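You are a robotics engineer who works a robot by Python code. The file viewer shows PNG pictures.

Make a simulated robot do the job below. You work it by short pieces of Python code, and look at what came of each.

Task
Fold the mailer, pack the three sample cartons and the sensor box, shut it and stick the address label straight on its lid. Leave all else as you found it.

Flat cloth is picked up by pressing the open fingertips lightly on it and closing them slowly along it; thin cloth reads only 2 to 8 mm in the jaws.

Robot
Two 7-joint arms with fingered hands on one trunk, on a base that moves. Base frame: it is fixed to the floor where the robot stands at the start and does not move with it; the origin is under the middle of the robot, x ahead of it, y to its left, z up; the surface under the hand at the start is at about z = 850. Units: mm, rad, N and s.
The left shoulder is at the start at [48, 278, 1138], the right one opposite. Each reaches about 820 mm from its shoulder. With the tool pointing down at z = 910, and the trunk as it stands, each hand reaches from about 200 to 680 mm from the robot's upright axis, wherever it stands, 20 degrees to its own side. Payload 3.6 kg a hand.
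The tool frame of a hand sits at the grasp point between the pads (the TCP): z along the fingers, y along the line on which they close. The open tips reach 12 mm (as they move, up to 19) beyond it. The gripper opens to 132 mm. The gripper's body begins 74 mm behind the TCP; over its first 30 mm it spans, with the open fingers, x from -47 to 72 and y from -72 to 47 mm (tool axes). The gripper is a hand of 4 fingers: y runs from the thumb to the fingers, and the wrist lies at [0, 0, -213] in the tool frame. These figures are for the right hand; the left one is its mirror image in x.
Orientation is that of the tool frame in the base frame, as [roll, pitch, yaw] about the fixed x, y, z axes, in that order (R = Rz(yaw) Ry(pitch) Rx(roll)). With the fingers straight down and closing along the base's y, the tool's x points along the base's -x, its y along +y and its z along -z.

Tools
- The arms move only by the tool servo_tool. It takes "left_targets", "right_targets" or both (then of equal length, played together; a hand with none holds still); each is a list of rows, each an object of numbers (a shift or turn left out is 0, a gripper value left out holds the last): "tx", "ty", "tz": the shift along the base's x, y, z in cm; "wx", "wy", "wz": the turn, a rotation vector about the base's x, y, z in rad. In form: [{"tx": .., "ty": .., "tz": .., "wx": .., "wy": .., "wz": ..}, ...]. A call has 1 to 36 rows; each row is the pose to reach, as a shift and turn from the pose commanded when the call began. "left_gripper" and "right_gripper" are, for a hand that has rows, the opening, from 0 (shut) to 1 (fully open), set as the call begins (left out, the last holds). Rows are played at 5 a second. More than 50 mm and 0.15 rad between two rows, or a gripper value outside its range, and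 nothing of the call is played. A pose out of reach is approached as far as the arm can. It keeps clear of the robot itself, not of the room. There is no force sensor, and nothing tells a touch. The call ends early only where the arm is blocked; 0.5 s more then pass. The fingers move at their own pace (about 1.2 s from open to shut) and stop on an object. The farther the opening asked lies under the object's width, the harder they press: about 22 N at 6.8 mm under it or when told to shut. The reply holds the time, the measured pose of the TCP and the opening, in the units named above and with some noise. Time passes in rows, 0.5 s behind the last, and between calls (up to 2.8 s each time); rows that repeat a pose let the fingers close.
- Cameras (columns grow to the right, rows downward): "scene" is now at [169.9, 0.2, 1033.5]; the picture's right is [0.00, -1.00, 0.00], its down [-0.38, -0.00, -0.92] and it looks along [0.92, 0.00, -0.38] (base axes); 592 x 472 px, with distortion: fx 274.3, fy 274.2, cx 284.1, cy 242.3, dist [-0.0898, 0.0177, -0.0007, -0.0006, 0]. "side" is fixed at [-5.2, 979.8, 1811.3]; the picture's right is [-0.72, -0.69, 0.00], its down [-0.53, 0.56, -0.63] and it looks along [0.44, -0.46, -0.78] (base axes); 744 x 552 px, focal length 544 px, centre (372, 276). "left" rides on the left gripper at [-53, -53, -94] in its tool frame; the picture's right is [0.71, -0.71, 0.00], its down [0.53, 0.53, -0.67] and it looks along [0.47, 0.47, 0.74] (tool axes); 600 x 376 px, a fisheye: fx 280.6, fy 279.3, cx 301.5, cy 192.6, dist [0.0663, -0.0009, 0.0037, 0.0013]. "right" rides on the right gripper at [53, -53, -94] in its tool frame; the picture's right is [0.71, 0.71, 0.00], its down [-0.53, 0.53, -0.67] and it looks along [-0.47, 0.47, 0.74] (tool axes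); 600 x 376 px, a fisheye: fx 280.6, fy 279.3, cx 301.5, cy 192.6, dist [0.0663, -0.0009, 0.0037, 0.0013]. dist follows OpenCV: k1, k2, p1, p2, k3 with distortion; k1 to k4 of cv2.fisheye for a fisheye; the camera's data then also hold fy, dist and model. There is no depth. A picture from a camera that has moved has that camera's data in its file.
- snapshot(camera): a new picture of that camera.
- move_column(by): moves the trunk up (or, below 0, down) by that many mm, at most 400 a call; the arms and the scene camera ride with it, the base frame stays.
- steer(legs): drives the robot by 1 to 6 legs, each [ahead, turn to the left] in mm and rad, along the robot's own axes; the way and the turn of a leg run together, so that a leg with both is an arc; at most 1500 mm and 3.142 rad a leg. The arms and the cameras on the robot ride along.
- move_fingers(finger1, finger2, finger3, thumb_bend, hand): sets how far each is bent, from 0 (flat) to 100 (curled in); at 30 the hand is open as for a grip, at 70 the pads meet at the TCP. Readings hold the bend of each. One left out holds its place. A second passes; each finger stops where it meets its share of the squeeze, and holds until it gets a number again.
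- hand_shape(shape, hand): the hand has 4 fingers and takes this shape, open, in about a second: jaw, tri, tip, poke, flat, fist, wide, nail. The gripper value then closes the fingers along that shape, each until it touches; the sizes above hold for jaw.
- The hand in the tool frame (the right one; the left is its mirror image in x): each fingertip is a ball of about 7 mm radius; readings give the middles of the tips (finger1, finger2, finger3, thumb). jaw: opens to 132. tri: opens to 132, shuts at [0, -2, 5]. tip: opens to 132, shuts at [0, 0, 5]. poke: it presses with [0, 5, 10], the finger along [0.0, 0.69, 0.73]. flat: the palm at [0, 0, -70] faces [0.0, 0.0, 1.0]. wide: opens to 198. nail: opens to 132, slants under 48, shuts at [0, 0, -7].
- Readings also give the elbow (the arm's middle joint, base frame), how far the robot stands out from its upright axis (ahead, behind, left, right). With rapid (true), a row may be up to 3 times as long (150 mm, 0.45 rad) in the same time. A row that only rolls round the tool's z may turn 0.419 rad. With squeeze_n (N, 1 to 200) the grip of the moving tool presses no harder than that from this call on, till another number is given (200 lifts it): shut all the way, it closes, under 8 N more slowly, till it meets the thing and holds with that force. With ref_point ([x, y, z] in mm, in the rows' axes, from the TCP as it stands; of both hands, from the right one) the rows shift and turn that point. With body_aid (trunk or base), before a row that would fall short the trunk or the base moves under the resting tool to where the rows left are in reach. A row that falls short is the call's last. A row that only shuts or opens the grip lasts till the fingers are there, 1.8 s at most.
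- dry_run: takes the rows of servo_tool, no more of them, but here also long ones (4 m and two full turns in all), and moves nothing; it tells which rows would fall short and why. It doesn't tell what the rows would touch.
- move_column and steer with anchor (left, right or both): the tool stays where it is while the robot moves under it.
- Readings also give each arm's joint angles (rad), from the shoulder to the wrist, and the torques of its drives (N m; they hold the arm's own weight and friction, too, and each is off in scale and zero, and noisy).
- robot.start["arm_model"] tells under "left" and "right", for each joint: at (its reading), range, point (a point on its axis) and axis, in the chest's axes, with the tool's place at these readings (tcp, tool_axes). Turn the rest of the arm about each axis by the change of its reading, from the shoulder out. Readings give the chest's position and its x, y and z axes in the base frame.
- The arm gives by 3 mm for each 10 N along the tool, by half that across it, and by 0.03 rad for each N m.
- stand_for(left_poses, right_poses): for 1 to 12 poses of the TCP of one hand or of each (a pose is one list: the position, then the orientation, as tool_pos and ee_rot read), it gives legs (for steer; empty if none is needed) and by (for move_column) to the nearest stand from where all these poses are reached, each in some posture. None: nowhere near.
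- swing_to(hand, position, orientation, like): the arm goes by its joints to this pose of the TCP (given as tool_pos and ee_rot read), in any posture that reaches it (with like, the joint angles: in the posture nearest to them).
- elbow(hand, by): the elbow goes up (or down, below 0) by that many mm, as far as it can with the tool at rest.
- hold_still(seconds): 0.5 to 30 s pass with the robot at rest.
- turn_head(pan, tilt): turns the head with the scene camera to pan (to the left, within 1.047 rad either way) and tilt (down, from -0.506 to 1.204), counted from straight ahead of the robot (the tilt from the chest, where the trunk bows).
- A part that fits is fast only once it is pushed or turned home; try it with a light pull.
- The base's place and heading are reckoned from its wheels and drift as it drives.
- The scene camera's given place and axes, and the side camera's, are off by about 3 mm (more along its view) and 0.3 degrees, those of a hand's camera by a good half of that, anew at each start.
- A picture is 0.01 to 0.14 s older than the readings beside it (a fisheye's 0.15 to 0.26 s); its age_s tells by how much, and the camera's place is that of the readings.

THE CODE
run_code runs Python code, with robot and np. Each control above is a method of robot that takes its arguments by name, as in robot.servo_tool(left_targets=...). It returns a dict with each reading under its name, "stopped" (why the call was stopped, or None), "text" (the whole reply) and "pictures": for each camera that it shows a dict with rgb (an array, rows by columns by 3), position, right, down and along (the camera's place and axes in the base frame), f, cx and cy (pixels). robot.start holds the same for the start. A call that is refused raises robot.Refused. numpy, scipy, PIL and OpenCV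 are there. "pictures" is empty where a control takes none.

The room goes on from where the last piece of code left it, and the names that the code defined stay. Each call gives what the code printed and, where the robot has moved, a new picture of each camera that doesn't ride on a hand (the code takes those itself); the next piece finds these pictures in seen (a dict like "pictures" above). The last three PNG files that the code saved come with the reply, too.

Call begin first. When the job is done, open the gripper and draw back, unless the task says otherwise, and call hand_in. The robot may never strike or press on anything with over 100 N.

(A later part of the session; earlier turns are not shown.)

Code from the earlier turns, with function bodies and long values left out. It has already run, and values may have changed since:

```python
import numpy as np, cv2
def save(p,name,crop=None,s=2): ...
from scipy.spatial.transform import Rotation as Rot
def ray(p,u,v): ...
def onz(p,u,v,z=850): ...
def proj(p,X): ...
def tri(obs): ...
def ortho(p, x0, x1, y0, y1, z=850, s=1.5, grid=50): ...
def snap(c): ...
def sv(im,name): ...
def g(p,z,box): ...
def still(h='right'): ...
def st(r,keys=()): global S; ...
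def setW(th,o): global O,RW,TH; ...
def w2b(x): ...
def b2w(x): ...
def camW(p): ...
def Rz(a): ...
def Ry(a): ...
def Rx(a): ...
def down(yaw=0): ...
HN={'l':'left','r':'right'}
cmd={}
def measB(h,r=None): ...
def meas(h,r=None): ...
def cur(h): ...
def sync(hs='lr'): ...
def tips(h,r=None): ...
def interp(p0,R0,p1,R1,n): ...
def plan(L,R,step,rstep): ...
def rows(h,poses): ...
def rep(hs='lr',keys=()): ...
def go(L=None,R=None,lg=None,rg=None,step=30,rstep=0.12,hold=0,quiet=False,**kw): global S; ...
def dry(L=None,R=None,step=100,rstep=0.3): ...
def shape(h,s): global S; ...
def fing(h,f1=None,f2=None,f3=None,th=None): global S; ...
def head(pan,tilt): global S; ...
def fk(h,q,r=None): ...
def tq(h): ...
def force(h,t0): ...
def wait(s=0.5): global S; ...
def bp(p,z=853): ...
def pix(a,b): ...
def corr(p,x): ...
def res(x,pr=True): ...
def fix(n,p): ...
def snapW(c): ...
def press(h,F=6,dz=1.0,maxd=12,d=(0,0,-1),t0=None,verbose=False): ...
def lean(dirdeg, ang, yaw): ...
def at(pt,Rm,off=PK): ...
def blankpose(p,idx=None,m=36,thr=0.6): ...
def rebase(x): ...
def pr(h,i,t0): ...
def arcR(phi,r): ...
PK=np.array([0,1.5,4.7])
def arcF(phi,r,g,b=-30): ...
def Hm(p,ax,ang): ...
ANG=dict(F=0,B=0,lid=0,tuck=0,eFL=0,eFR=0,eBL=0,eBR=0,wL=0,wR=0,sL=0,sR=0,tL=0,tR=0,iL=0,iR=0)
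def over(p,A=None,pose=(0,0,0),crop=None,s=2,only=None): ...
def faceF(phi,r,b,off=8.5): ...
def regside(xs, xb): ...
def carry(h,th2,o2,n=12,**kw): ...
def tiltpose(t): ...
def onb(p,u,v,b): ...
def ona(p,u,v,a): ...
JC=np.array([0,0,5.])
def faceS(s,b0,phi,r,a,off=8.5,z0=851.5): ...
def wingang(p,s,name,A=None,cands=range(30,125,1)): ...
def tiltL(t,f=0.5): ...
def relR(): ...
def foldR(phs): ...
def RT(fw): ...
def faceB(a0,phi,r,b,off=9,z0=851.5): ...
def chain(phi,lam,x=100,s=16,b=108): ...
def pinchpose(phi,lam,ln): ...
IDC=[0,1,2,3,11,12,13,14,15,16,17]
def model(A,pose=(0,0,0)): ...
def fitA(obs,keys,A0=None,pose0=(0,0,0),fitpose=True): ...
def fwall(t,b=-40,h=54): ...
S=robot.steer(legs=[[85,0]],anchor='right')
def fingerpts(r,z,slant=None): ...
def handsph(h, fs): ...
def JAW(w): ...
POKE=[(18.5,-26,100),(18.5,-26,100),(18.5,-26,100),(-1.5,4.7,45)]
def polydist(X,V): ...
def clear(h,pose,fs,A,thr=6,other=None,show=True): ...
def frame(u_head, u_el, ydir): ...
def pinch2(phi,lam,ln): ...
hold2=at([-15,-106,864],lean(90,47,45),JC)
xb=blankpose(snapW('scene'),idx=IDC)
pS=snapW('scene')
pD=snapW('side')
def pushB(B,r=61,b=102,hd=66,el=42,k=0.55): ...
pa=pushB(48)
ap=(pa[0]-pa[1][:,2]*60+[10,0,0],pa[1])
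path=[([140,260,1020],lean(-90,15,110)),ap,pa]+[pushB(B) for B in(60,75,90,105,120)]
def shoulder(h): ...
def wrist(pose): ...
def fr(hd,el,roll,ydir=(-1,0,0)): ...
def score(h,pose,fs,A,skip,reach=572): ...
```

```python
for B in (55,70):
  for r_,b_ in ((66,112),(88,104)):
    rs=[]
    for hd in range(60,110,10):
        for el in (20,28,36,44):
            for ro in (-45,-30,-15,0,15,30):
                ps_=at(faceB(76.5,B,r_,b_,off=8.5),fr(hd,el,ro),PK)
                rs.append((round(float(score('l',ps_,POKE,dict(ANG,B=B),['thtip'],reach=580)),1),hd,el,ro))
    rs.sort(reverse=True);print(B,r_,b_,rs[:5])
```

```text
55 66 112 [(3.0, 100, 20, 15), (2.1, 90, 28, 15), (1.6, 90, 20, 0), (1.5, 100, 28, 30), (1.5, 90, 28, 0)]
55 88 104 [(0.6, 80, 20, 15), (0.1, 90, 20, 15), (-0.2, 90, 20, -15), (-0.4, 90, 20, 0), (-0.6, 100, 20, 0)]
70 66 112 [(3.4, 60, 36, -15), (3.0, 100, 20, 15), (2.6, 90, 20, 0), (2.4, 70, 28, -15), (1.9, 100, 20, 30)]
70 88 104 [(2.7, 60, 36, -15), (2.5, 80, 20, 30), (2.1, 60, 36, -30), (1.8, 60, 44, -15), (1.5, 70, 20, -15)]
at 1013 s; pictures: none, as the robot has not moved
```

```python
TB=np.array([[45,66,111,88,28,5],[55,66,111,88,28,5],[70,65,110,75,32,-8],[85,63,106,62,41,-5],[100,62,104,55,47,3],[125,62,104,52,49,12]],float)
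def pushB(B):
    r_,b_,hd,el,ro=[np.interp(B,TB[:,0],TB[:,k]) for k in range(1,6)];return at(faceB(76.5,B,r_,b_,off=8.5),fr(hd,el,ro),PK)
for B,Bw in((47,58),(58,58),(70,70),(80,80),(90,90),(105,105),(120,118)):
    print(B,end='');clear('l',pushB(B),POKE,dict(ANG,B=Bw),thr=4)
pa=pushB(47);ap=(pa[0]-pa[1][:,2]*60,pa[1]);clear('l',ap,POKE,ANG,thr=15)
path=[([120,260,1010],lean(-90,25,100)),ap,pa]
dry(L=path+[pushB(B) for B in(60,75,90,105,120)])
ok=go(L=path[:2],hold=1)
if ok and np.linalg.norm(meas('l')[0]-cur('l')[0])<7:
    go(L=pa,step=10,hold=1)
    tl0=tq('l')
    for B in (55,62,70,78,86,94):
        go(L=pushB(B),step=4,rstep=0.05,hold=1,quiet=True);print(B,meas('l')[0]-cur('l')[0],force('l',tl0))
sv(over(snapW('scene'),dict(ANG,B=92),s=2),'a.png')
```

```text
47    {'f2tip/eBL': -8.2, 'f3/wL': 0.1, 'f3/lid': 0.7, 'f2/eBL': 2.6, 'f1/table': 3.9}
58    {'f3/wL': -0.5, 'thtip/B': 0.0, 'thtip/eBL': 1.7, 'f2tip/eBL': 3.4, 'thtip/lid': 3.8}
70    {'f3/lid': -7.1, 'f3/wL': -7.1, 'thtip/B': 0.0, 'f3tip/lid': 1.2, 'f3tip/wL': 1.2, 'thtip/eBL': 2.2, 'f2tip/eBL': 3.4}
80    {'thtip/B': -0.0, 'f3/lid': 3.4}
90    {'thtip/B': -0.0}
105    {'thtip/B': 0.0}
120    {'thtip/B': -2.2}
    {'thtip/eBL': 11.5}
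every row is in reach
left fingertips at the last pose, as now bent (base frame): [[351.0, 563.0, 923.0], [332.0, 554.0, 939.0], [347.0, 533.0, 946.0], [338.0, 531.0, 910.0]]
  l [131.4 166.5 924.1] err [ 0.2 -1.5 -0.3] rerr [ 1.2  0.1 -0.6] w 0.0 q [ 0.9   0.88 -1.1   1.23 -0.7   1.04 -0.11]
  l [134.2 116.  900.8] err [4.8 0.9 4.5] rerr [ 1.3  0.1 -0.6] w 0.0 q [ 0.91  0.76 -1.14  1.19 -0.75  0.96 -0.09]
55 [ 1.12 -1.78  1.81] [-1.95 -3.39 -5.85]
62 [ 3.02 -1.14  2.1 ] [-1.94 -2.24 -6.08]
70 [ 3.05 -0.04  1.29] [ 0.75  0.45 -5.39]
78 [7.38 2.33 2.43] [ 3.52  3.44 -3.81]
86 [8.66 3.08 4.87] [ 5.12  7.82 -1.92]
94 [6.21 4.1  4.29] [ 3.67  9.29 -1.16]
at 1026 s; pictures: scene, side, a.png
```

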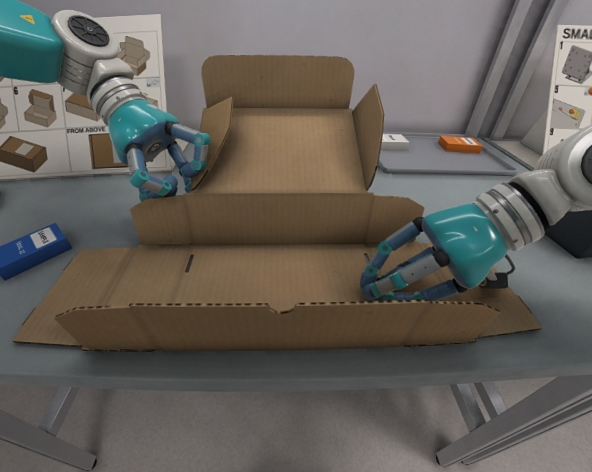

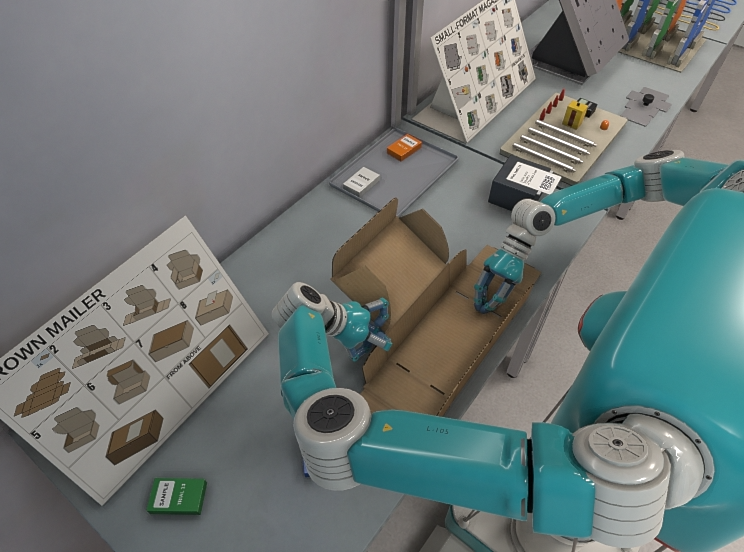

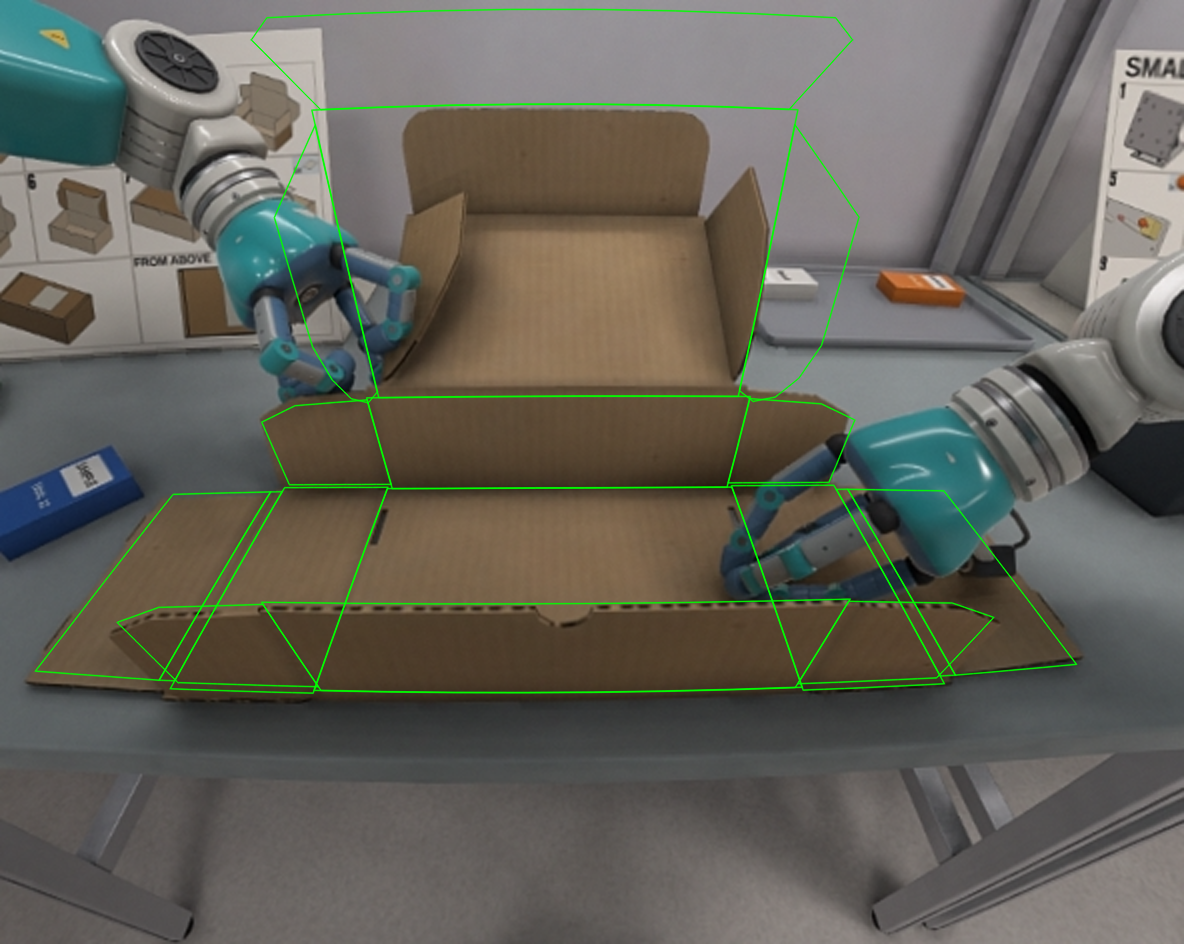

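```python
pS=snapW('scene');pD=snapW('side');pl=snapW('left')
save(pD,'a.png',(290,180,520,400),4);save(pl,'b.png',s=1.5)
obs=[(pS,'lid',1,(203,108)),(pS,'lid',2,(354,107.5)),(pS,'B',1,(184,195)),(pS,'B',2,(371,193)),(pS,'wL',5,(232.5,96.5)),(pS,'wR',5,(376,84)),(pS,'iL',1,(13.5,341.5)),(pS,'iR',1,(541,328)),(pS,'iL',2,(82,249.5)),(pS,'eBR',2,(424,206)),(pS,'eBL',2,(131,209))]
x=fitA(obs,['B','lid','wL','wR'],A0=dict(ANG,B=85,lid=-55,wL=120))
print(tips('l'))
```

```text
fit [ -3.27  -0.89   0.89  81.87 -54.18 140.11  78.96] res [ 0.   0.3 -3.1 -0.1  0.4  0.5  0.7  0.4 -0.3  0.4  0.2 -2.2  0.5  0.1 -2.2  2.8  1.1  0.7 -0.6 -0.3  0.5  0.3]
[[100.97 142.19 927.65]
 [ 82.03 132.15 946.42]
 [ 99.91 113.82 952.01]
 [ 85.66 109.62 919.08]]
at 1026 s; pictures: a.png, b.png
```

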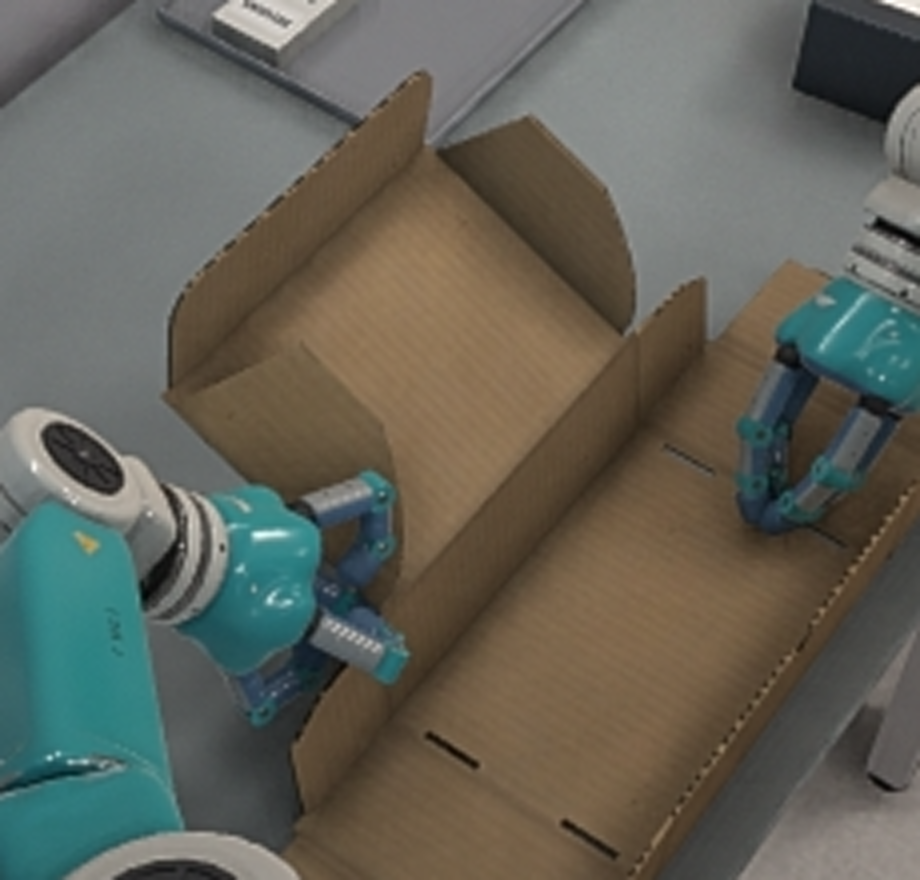

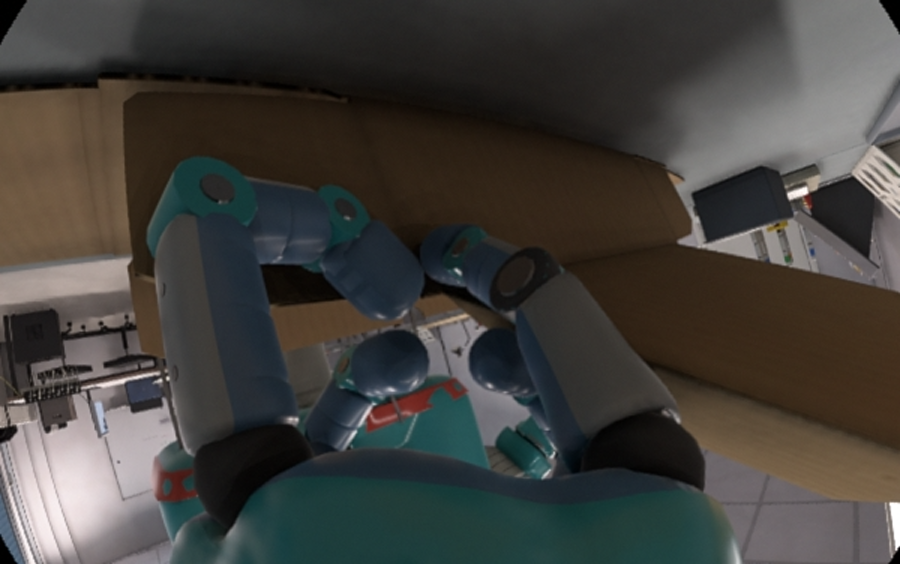

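```python
rebase(x[:3])
p0,R0=cur('l')
go(L=[(p0+[15,18,-3],None),(p0+[38,45,-5],None),(p0+[50,90,10],None)],step=8,quiet=True)
go(L=([110,260,1010],lean(-90,20,110)),quiet=True)
shape('l','jaw')
pS=snapW('scene');pD=snapW('side')
save(pS,'a.png',(100,50,450,300),3)
```

```text
at 1032 s; pictures: scene, side, a.png
```

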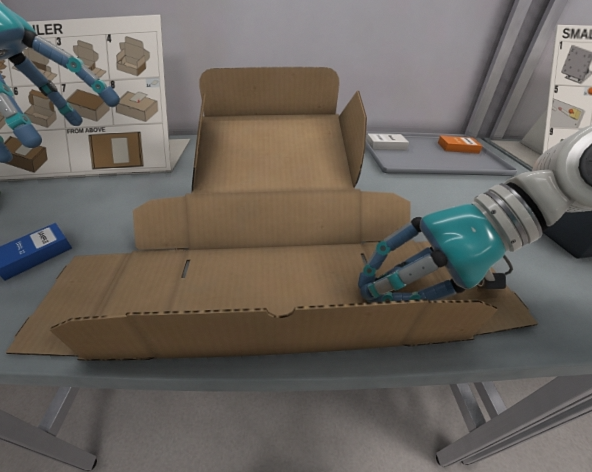

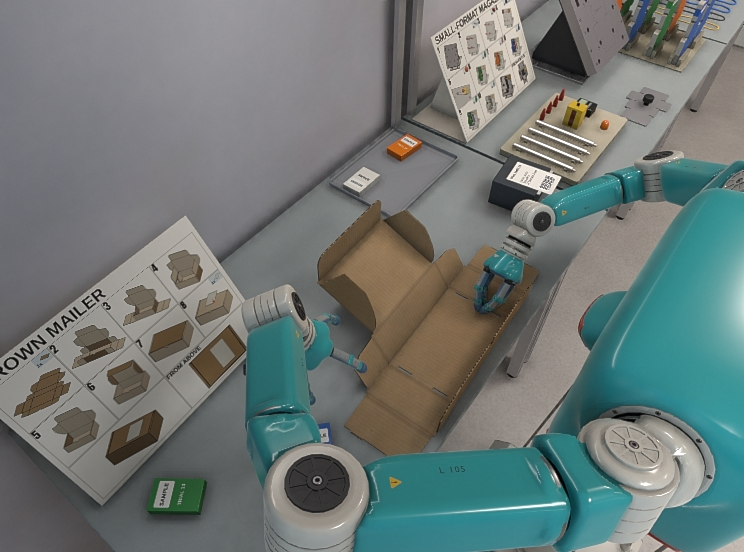

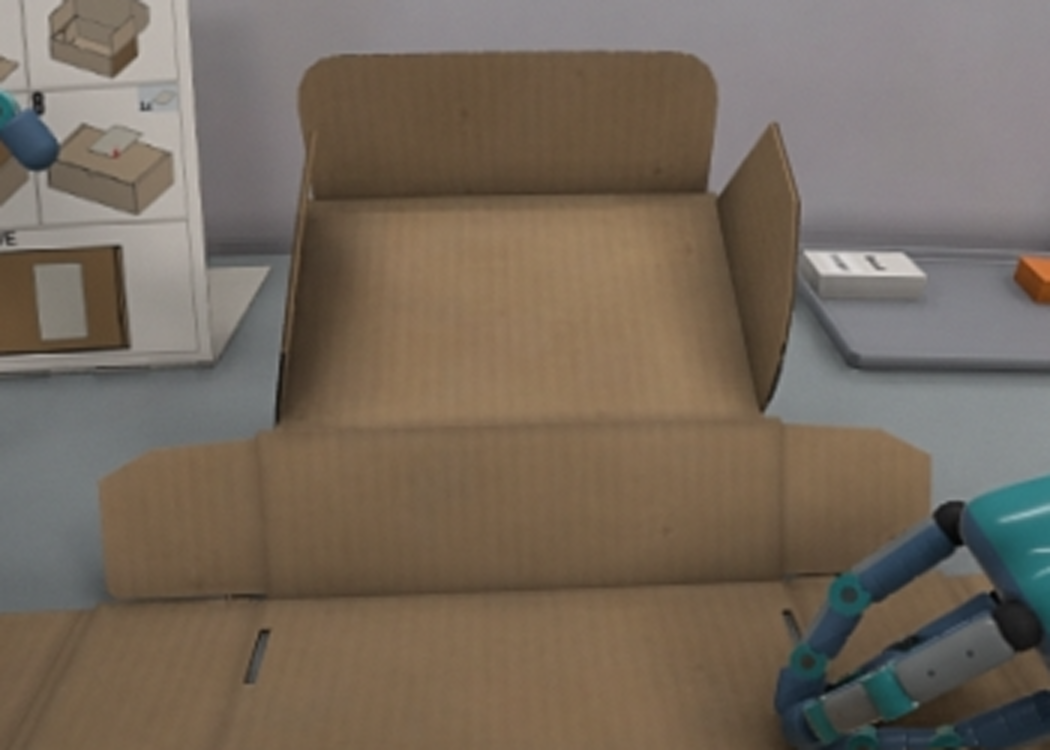

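```python
obs=[(pS,'lid',1,(202,118)),(pS,'lid',2,(339,115)),(pS,'B',1,(186.5,195)),(pS,'B',2,(361,190)),(pS,'wL',5,(205,93)),(pS,'wR',5,(359,91)),(pS,'iL',1,(6,352)),(pS,'iR',1,(538,324)),(pS,'iL',2,(77,254)),(pS,'eBR',2,(410,202)),(pS,'eBL',2,(133,210.5)),(pS,'eFL',2,(51,326)),(pS,'tuck',2,(211,68)),(pS,'tuck',3,(327,67))]
x=fitA(obs,['B','lid','wL','wR','F','tuck'],A0=dict(ANG,B=65,lid=-35,wL=100))
rebase(x[:3]);ANG.update(zip(['B','lid','wL','wR','F','tuck'],x[3:]))
hold1=at([-22,35,864],lean(75,25,65),JC)
def pinch3(phi,lam,ln): return at(chain(phi,lam,95,24,106),lean(0,ln,135),JC)
PZ=[(75,-50,12),(88,-63,14),(100,-73,16),(110,-80,19),(120,-86,23)]
for w in [(ANG['B'],ANG['lid'],12)]+PZ[::2]:
    A=dict(ANG,B=w[0],lid=w[1]);print(w);clear('l',pinch3(*w),JAW(0.03),A,other=('r',hold1,JAW(0)),thr=0)
clear('r',hold1,JAW(0),A,thr=10)
sv(over(pD if False else snapW('side'),ANG,crop=(300,180,560,470),s=3),'a.png')
```

```text
fit [ -3.98   1.22   1.76  57.29 -33.21 107.98  80.48  87.47  45.61] res [ 0.7 -0.8 -0.3 -0.2  0.1 -0.6 -0.8 -0.4  0.1 -0.4  0.1 -1.5  0.4  0.6 -1.9  2.9 -0.9  2.3  0.6 -0.8  1.1 -1.2  0.   0.  -2.   1.3  2.9  0.9]
(np.float64(57.291783969383445), np.float64(-33.207627391628556), 12)
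    {'f2tip/wL': -7.4, 'f3tip/wL': -6.6, 'f2/wL': -6.2, 'f3/wL': -4.0}
(75, -50, 12)
    {'f2tip/wL': -7.5, 'f3tip/wL': -6.6, 'f2/wL': -6.2, 'f3/wL': -3.9}
(100, -73, 16)
    {'f2tip/wL': -7.4, 'f3tip/wL': -6.6, 'f2/wL': -6.1, 'f3/wL': -4.1}
(120, -86, 23)
    {'f2tip/wL': -7.4, 'f3tip/wL': -6.6, 'f2/wL': -6.1, 'f3/wL': -4.1}
    {'f1tip/base': 1.1, 'thtip/base': 3.5, 'f1tip/table': 4.1, 'f2tip/base': 4.5, 'palm/F': 6.2, 'f1/base': 6.3, 'thtip/table': 6.5, 'f3tip/base': 6.9, 'f2tip/table': 7.5, 'f2/F': 9.3, 'f1/table': 9.3, 'f3tip/table': 9.9}
at 1032 s; pictures: a.png
```

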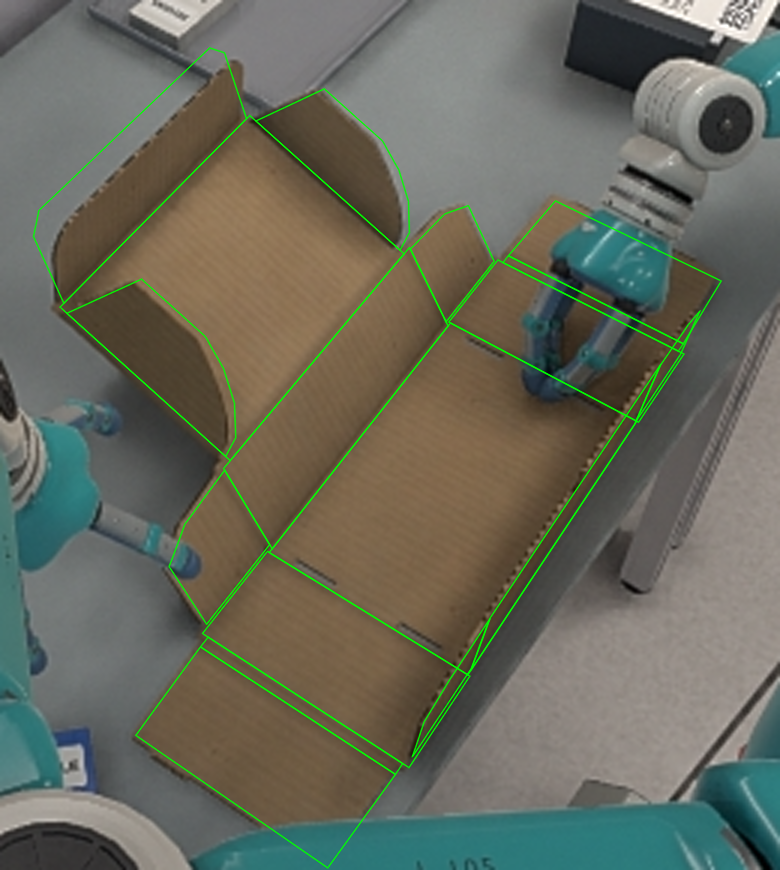

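```python
ANG['tuck']=63
hold1=at([-18,35,864],lean(80,25,65),JC)
go(R=[(cur('r')[0]+[0,0,35],None),at([-15,-30,895],lean(85,33,55),JC),(hold1[0]+[0,0,25],hold1[1]),(hold1[0]+[0,0,6],hold1[1])],step=20,hold=1,quiet=True)
press('r',26,dz=2,maxd=26)
xb=blankpose(snapW('scene'),idx=IDC);rebase(xb)
p0=pinch3(ANG['B'],ANG['lid'],14)
go(L=[([170,150,1050],lean(0,14,135)),(p0[0]-p0[1][:,2]*65+[0,-6,0],p0[1])],lg=0.4,hold=1,quiet=True)
go(L=(p0[0]+[0,-2,0],p0[1]),step=12,hold=1)
go(lg=0,hold=5,squeeze_n=25,quiet=True)
tl0=tq('l')
for w in [(66,-42,14)]+PZ[:3]:
    go(L=pinch3(*w),step=3,rstep=0.05,hold=2,quiet=True);print(w,meas('l')[0]-cur('l')[0],force('l',tl0))
sv(over(snapW('side'),dict(ANG,B=100,lid=-73,wL=97),crop=(300,180,560,470),s=3),'a.png')
```

```text
press r at [-18.37  32.92 854.53] meas [-17.12  32.71 865.7 ] F [-2.18 -7.38 28.89]
blank pose [ 0.81 -0.6   0.43] n 7 med res 1.0689573920515443
  l [194.  101.  979.6] err [ 1.5 -3.  -0.1] rerr [0.4 1.7 0.1] w 51.9 q [ 1.68  0.62 -1.74  1.39 -1.51  1.11  1.96]
(66, -42, 14) [ 2.6  -0.2   2.42] [ 3.1  -2.47  2.25]
(75, -50, 12) [4.9  0.48 3.05] [ 4.61 -1.04  3.88]
(88, -63, 14) [5.61 0.76 6.39] [ 5.97 -0.47  9.42]
(100, -73, 16) [6.36 0.38 8.01] [ 3.64 -1.38 11.61]
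at 1055 s; pictures: scene, side, a.png
```

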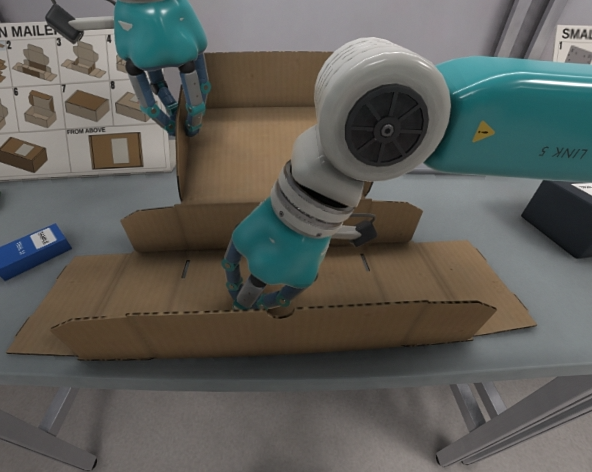

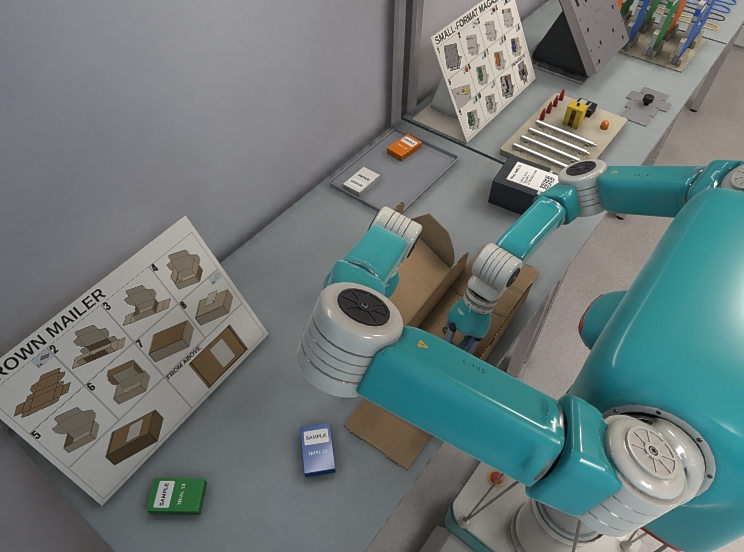

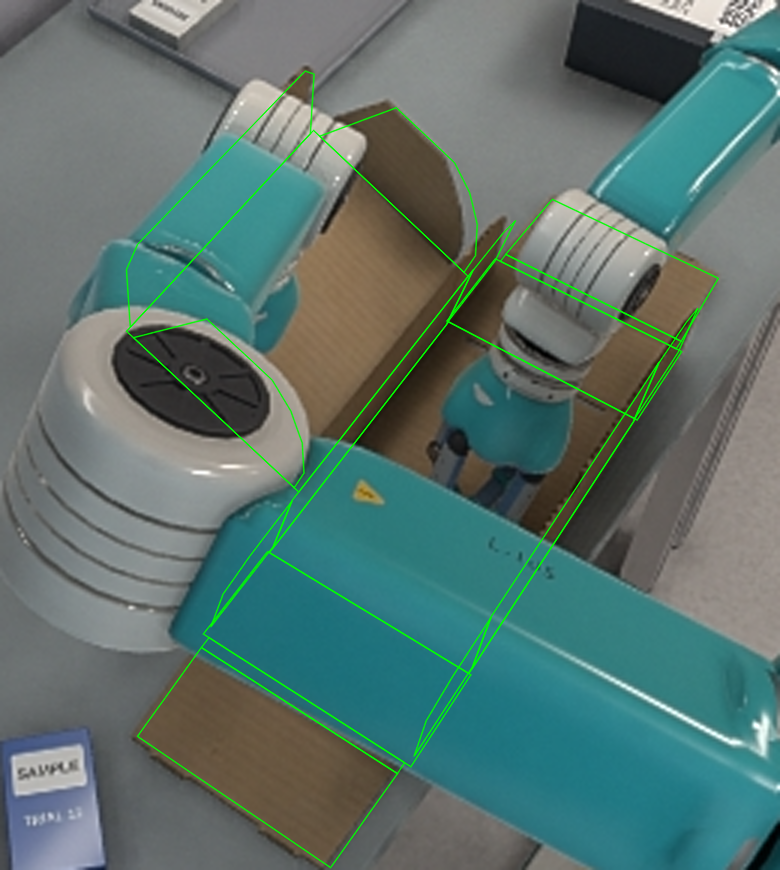

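```python
for w in [(110,-81,19),(120,-88,22)]:
    go(L=pinch3(*w),step=3,rstep=0.05,hold=2,quiet=True);print(w,meas('l')[0]-cur('l')[0],force('l',tl0))
pS=snapW('scene');pD=snapW('side')
sv(np.vstack([over(pS,dict(ANG,B=b_,lid=-82,wL=97),crop=(90,170,450,290),s=3,only=['B','eBL','eBR','base']) for b_ in (110,118)]),'a.png')
```

```text
(110, -81, 19) [4.61 0.77 5.42] [ 1.11  1.02 12.19]
(120, -88, 22) [3.35 0.25 4.05] [-0.64  1.42 11.46]
at 1060 s; pictures: scene, side, a.png
```

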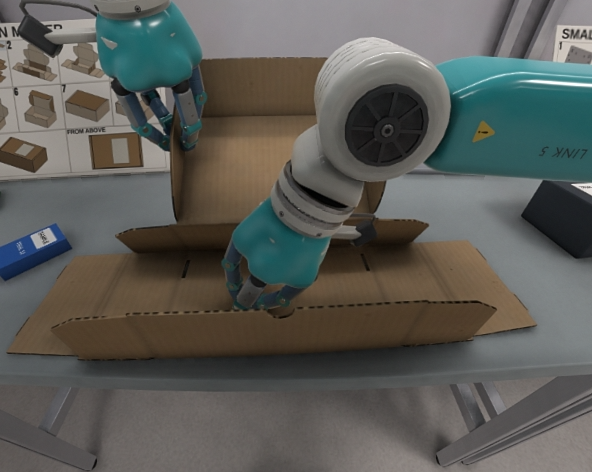

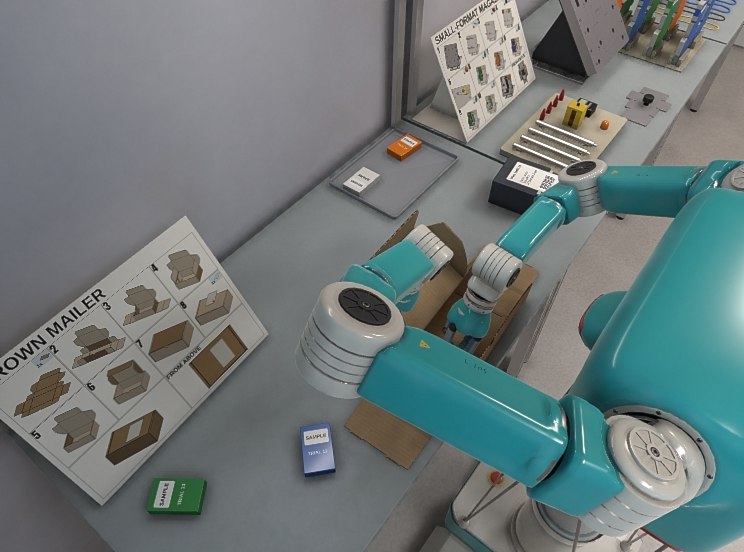

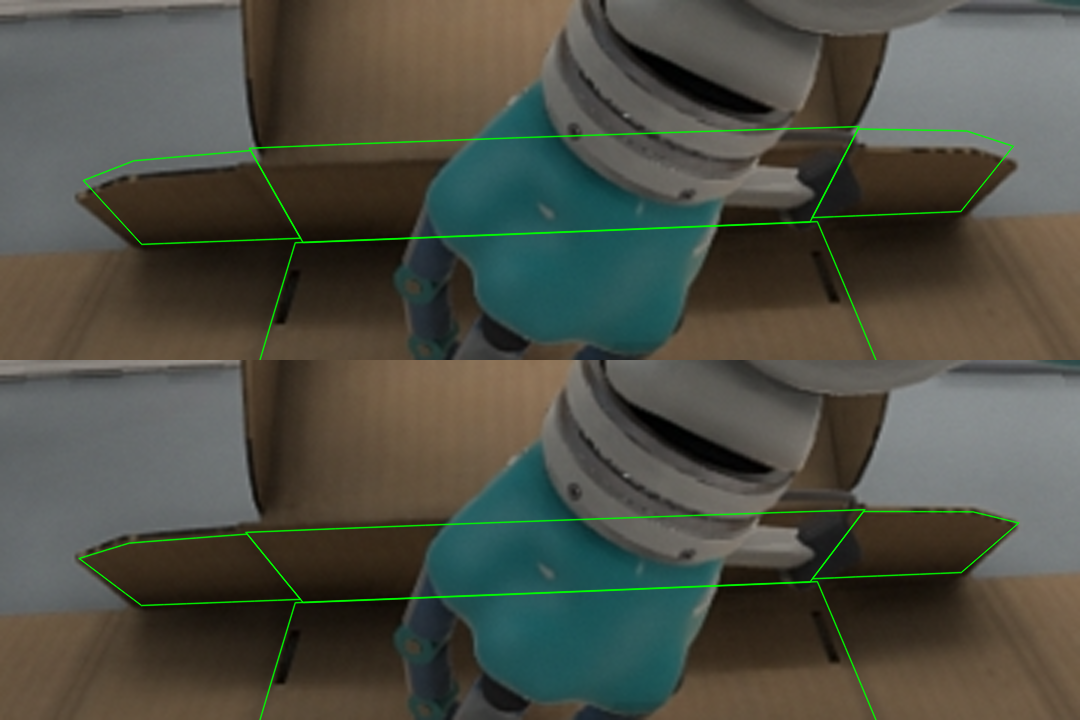

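```python
go(L=pinch3(124,-90,24),step=3,quiet=True);wait(20)
go(L=[pinch3(112,-81,20),pinch3(100,-74,16),pinch3(92,-69,13)],step=4,quiet=True)
go(lg=0.4,hold=4,squeeze_n=200,quiet=True)
go(L=[(cur('l')[0]-cur('l')[1][:,2]*65,None),([60,270,1040],down(135))],step=20,quiet=True)
wait(5)
pS=snapW('scene');pD=snapW('side')
sv(over(pS,dict(ANG,B=90,lid=-70,wL=97),crop=(90,40,450,290),s=3),'a.png')
sv(over(pD,dict(ANG,B=90,lid=-70,wL=97),crop=(320,180,560,400),s=3),'b.png')
```

```text
at 1095 s; pictures: scene, side, a.png, b.png
```

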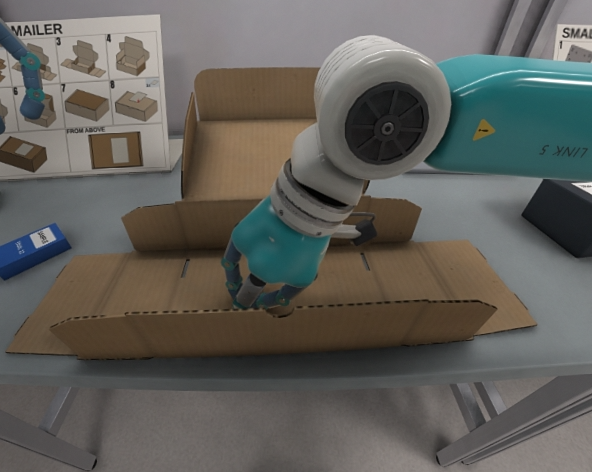

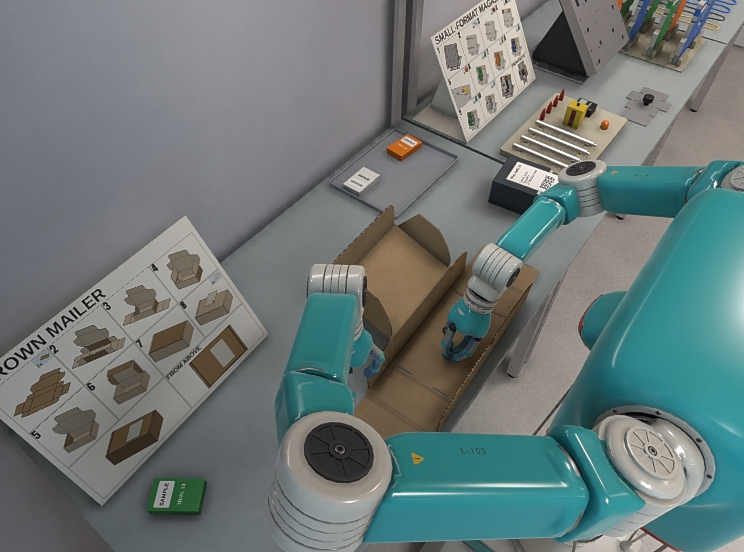

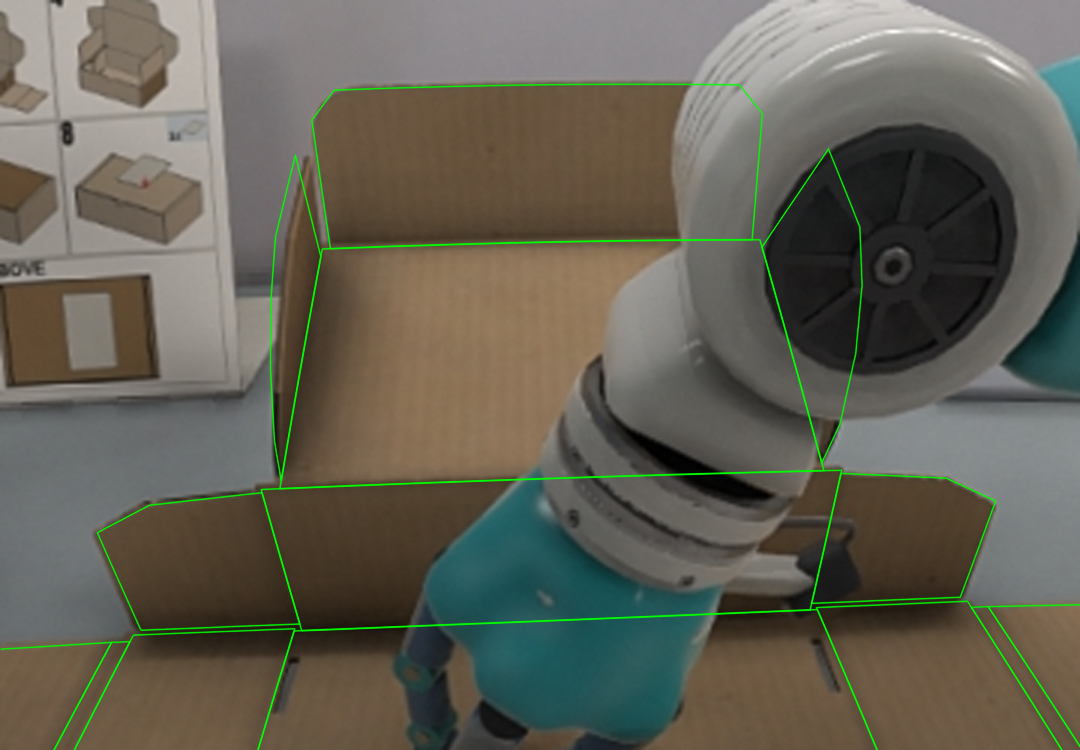

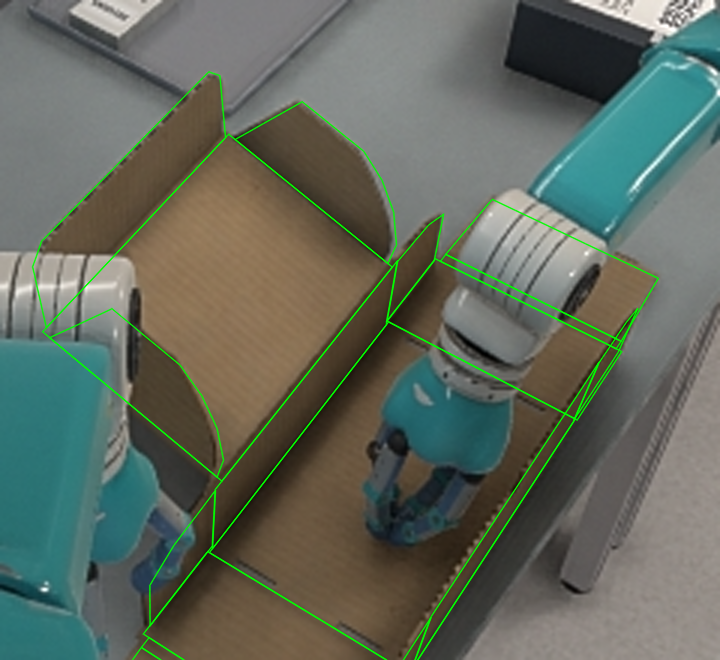

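```python
ANG.update(B=90,lid=-70,wL=102,wR=80,F=88)
def earpt(sg,s,e,r=54,z=905,off=8.5):
    e=np.radians(e);return np.array([sg*76.5-sg*r*np.sin(e)+off*sg*np.cos(e),s*(116.5+r*np.cos(e)+off*np.sin(e)),z])
def earpose(sg,s,e,**k):
    tw=np.interp(e,[0,90,120],[20,0,-10])*sg*s
    return at(earpt(sg,s,e,**k),Rz(-tw)@lean(-90*s,20,180 if s>0 else 0),PK)
hold1=at([0,-25,864],lean(90,20,65),JC)
for sg,n in((-1,'eFL'),(1,'eBL')):
    for e in(-12,0,30,60,90,120):
        print(n,e,end='');clear('l',earpose(sg,1,e),POKE,dict(ANG,**{n:max(e,0)}),thr=6,other=('r',hold1,JAW(0)))
print(earpose(-1,1,0)[1][:,1],earpose(1,1,0)[1][:,1])
```

```text
eFL -12    {}
eFL 0    {'thtip/eFL': -1.9, 'th/eFL': 1.8}
eFL 30    {'thtip/eFL': -1.6}
eFL 60    {'thtip/eFL': -0.9}
eFL 90    {'thtip/eFL': -0.0}
eFL 120    {'f1/eFL': 0.6, 'thtip/eFL': 0.9, 'f1tip/eFL': 4.2, 'f1/F': 5.7}
eBL -12    {}
eBL 0    {'thtip/eBL': -0.0, 'th/eBL': 3.8}
eBL 30    {'thtip/eBL': 0.0}
eBL 60    {'thtip/eBL': 0.0}
eBL 90    {'thtip/eBL': -0.0}
eBL 120    {'f3/eBL': -0.1, 'thtip/eBL': 0.0, 'f3tip/eBL': 3.7, 'f3/B': 4.2, 'f3/wL': 4.4}
[ 0.32 -0.88  0.34] [-0.32 -0.88  0.34]
at 1095 s; pictures: none, as the robot has not moved
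```

```python
shape('l','poke')
go(R=[(cur('r')[0]+[0,0,25],None),(hold1[0]+[0,0,15],hold1[1]),(hold1[0]+[0,0,5],hold1[1])],step=15,hold=1,quiet=True)
press('r',22,dz=2,maxd=26)
xb=blankpose(snapW('scene'),idx=IDC);rebase(xb)
def foldear(h,sg,s,emax=121,hold_s=20):
    H=h.upper();p=earpose(sg,s,-14)
    go(**{H:[(p[0]+[0,0,70],p[1]),p]},step=20,hold=1)
    t0=tq(h)
    go(**{H:[earpose(sg,s,e) for e in(0,15,30,45,60,75,90)]},step=5,quiet=True)
    go(**{H:[earpose(sg,s,e) for e in(100,110,emax)]},step=4,hold=1);print(force(h,t0),tips(h)[3],earpt(sg,s,emax))
    wait(hold_s)
def unear(h,sg,s):
    H=h.upper();p=earpose(sg,s,88)
    go(**{H:[earpose(sg,s,105),p,(p[0]+[0,s*25,5],p[1]),(p[0]+[0,s*50,70],p[1])]},step=8,quiet=True)
go(L=([-60,250,1000],lean(-90,15,170)),quiet=True)
foldear('l',-1,1)
i0=over(snapW('scene'),dict(ANG,eFL=118),crop=(60,180,300,380),s=3,only=['F','eFL','base'])
unear('l',-1,1)
i1=over(snapW('scene'),dict(ANG,eFL=92),crop=(60,180,300,380),s=3,only=['F','eFL','base'])
sv(np.hstack([i0,i1]),'a.png')
```

```text
press r at [  0.   -26.71 855.7 ] meas [  0.43 -25.33 867.  ] F [-3.88 -5.17 25.23]
blank pose [-0.2   0.16 -0.03] n 6 med res 0.5739859183147189
  l [-70.1 216.  993.9] err [28.7 46.4 85. ] rerr [  2.   -0.1 -18.6] w 0.1 q [ 1.8   1.41 -2.04  2.51 -1.64  0.72  3.01]
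  l [  1.9 147.1 993.2] err [27.2 48.2 84.3] rerr [  1.8  -0.9 -18.4] w 0.1 q [ 1.74  1.06 -1.86  2.07 -1.19  0.86  2.25]
[ -1.21  -2.61 -10.43] [  0.53 145.56 988.82] [-25.84  95.97 905.  ]
at 1136 s; pictures: scene, side, a.png
```

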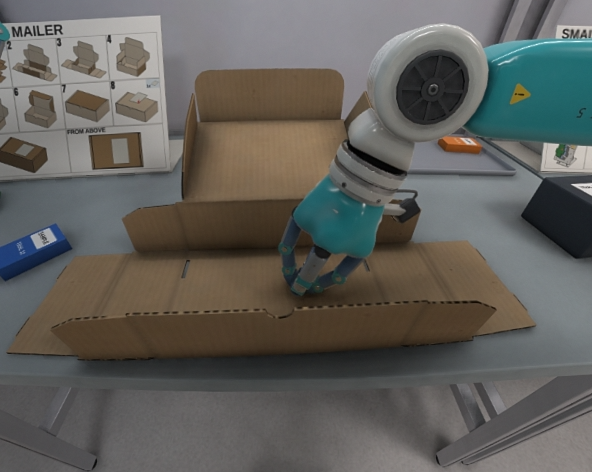

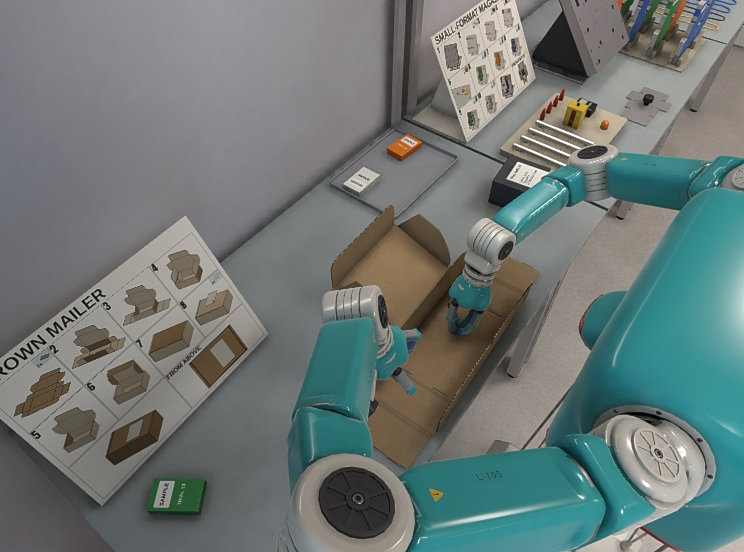

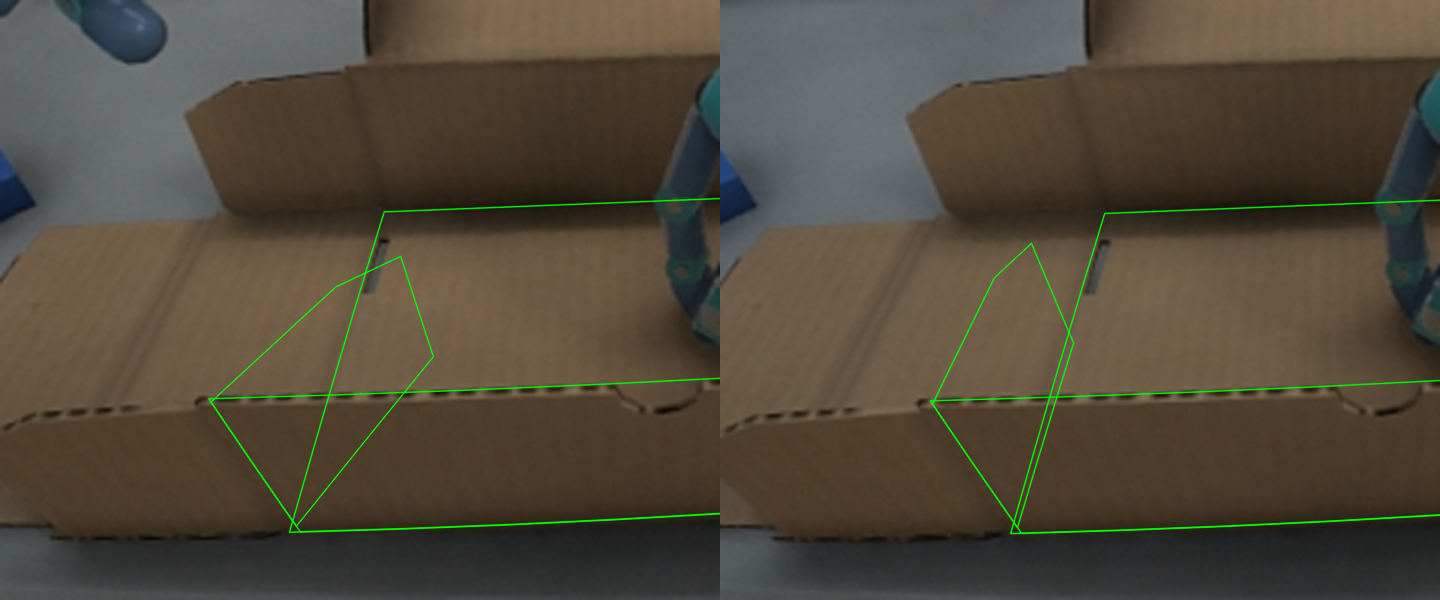

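```python
_go=go
def go(L=None,R=None,lg=None,rg=None,check=True,tol=14,**kw):
    if check and (L is not None or R is not None):
        out=plan(L,R,60,0.2);N=len(next(iter(out.values())))
        if N<=36 and all(Rot.from_matrix(RW@q[1]@cmd[h][1].T).magnitude()<2.9 for h in out for q in out[h]) and (N>1 or any(np.linalg.norm(out[h][0][0]-cur(h)[0])>8 for h in out)):
            t=robot.dry_run(**{HN[h]+'_targets':rows(h,out[h]) for h in out})['text']
            if 'fall short' in t: raise RuntimeError(t)
    ok=_go(L,R,lg,rg,**kw)
    for h,w in(('l',L),('r',R)):
        if w is not None and ok:
            p,Rm=meas(h);pc,Rc=cur(h)
            if np.linalg.norm(p-pc)>tol or Rot.from_matrix(Rm@Rc.T).magnitude()>0.1:
                rep(h);print([l for l in S['text'].split('\n') if 'short' in l]);raise RuntimeError('off target '+h)
    if not ok: raise RuntimeError('stopped')
    return ok
def press(h,F=6,dz=1.0,maxd=12,d=(0,0,-1),t0=None,verbose=False):
    d=np.array(d,float);d/=np.linalg.norm(d)
    if t0 is None: t0=tq(h)
    p0=cur(h)[0]
    for k in range(1,int(maxd/dz)+1):
        ok=_go(**{h.upper():(p0+d*k*dz,None)},quiet=True)
        f=force(h,t0)
        if verbose: print('  ',cur(h)[0],meas(h)[0]-cur(h)[0],f)
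        if -f@d>F or not ok: break
    print('press',h,'at',cur(h)[0],'meas',meas(h)[0],'F',f);return f
sync('l')
def earpose(sg,s,e,**k):
    tw=np.interp(e,[0,90,120],[65,10,0])*sg*s
    return at(earpt(sg,s,e,**k),Rz(-tw)@lean(-90*s,18,180 if s>0 else 0),PK)
for sg,n in((-1,'eFL'),(1,'eBL')):
    for e in(-12,0,45,90,120):
        print(n,e,end='');clear('l',earpose(sg,1,e),POKE,dict(ANG,**{n:max(e,0)}),thr=4,other=('r',cur('r'),JAW(0)))
go(L=([0,230,1030],down(140)),quiet=True)
foldear('l',1,1)
i0=over(snapW('scene'),dict(ANG,eBL=118),crop=(60,150,300,350),s=3,only=['B','eBL','base'])
unear('l',1,1)
i1=over(snapW('scene'),dict(ANG,eBL=92),crop=(60,150,300,350),s=3,only=['B','eBL','base'])
sv(np.hstack([i0,i1]),'a.png')
```

```text
eFL -12    {}
eFL 0    {'thtip/eFL': -1.9}
eFL 45    {'thtip/eFL': -1.3}
eFL 90    {'thtip/eFL': -0.0}
eFL 120    {'f1/eFL': -2.6, 'f1tip/eFL': 0.6, 'thtip/eFL': 0.9}
eBL -12    {'f3/lid': 1.6, 'f3/wL': 1.6}
eBL 0    {'thtip/eBL': -0.0}
eBL 45    {'thtip/eBL': -0.0}
eBL 90    {'thtip/eBL': -0.0}
eBL 120    {'f3/wL': -5.8, 'f3/eBL': -2.2, 'thtip/eBL': 0.0, 'f3tip/eBL': 0.6, 'f3/B': 2.6, 'f3/lid': 2.6}
  l [101.1 169.5 909.9] err [0.7 1.4 0.9] rerr [0.2 0.4 0.3] w 0.1 q [ 1.5   0.77 -1.78  1.4  -1.07  1.17  1.23]
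  l [ 26.   99.7 910.9] err [0.1 0.9 1.9] rerr [-0.2 -0.   0.5] w 0.1 q [ 1.84  0.73 -2.2   1.97 -1.43  0.39  3.01]
[-2.09  5.74 12.5 ] [ 25.48  97.64 906.53] [ 25.84  95.97 905.  ]
at 1171 s; pictures: scene, side, a.png
```

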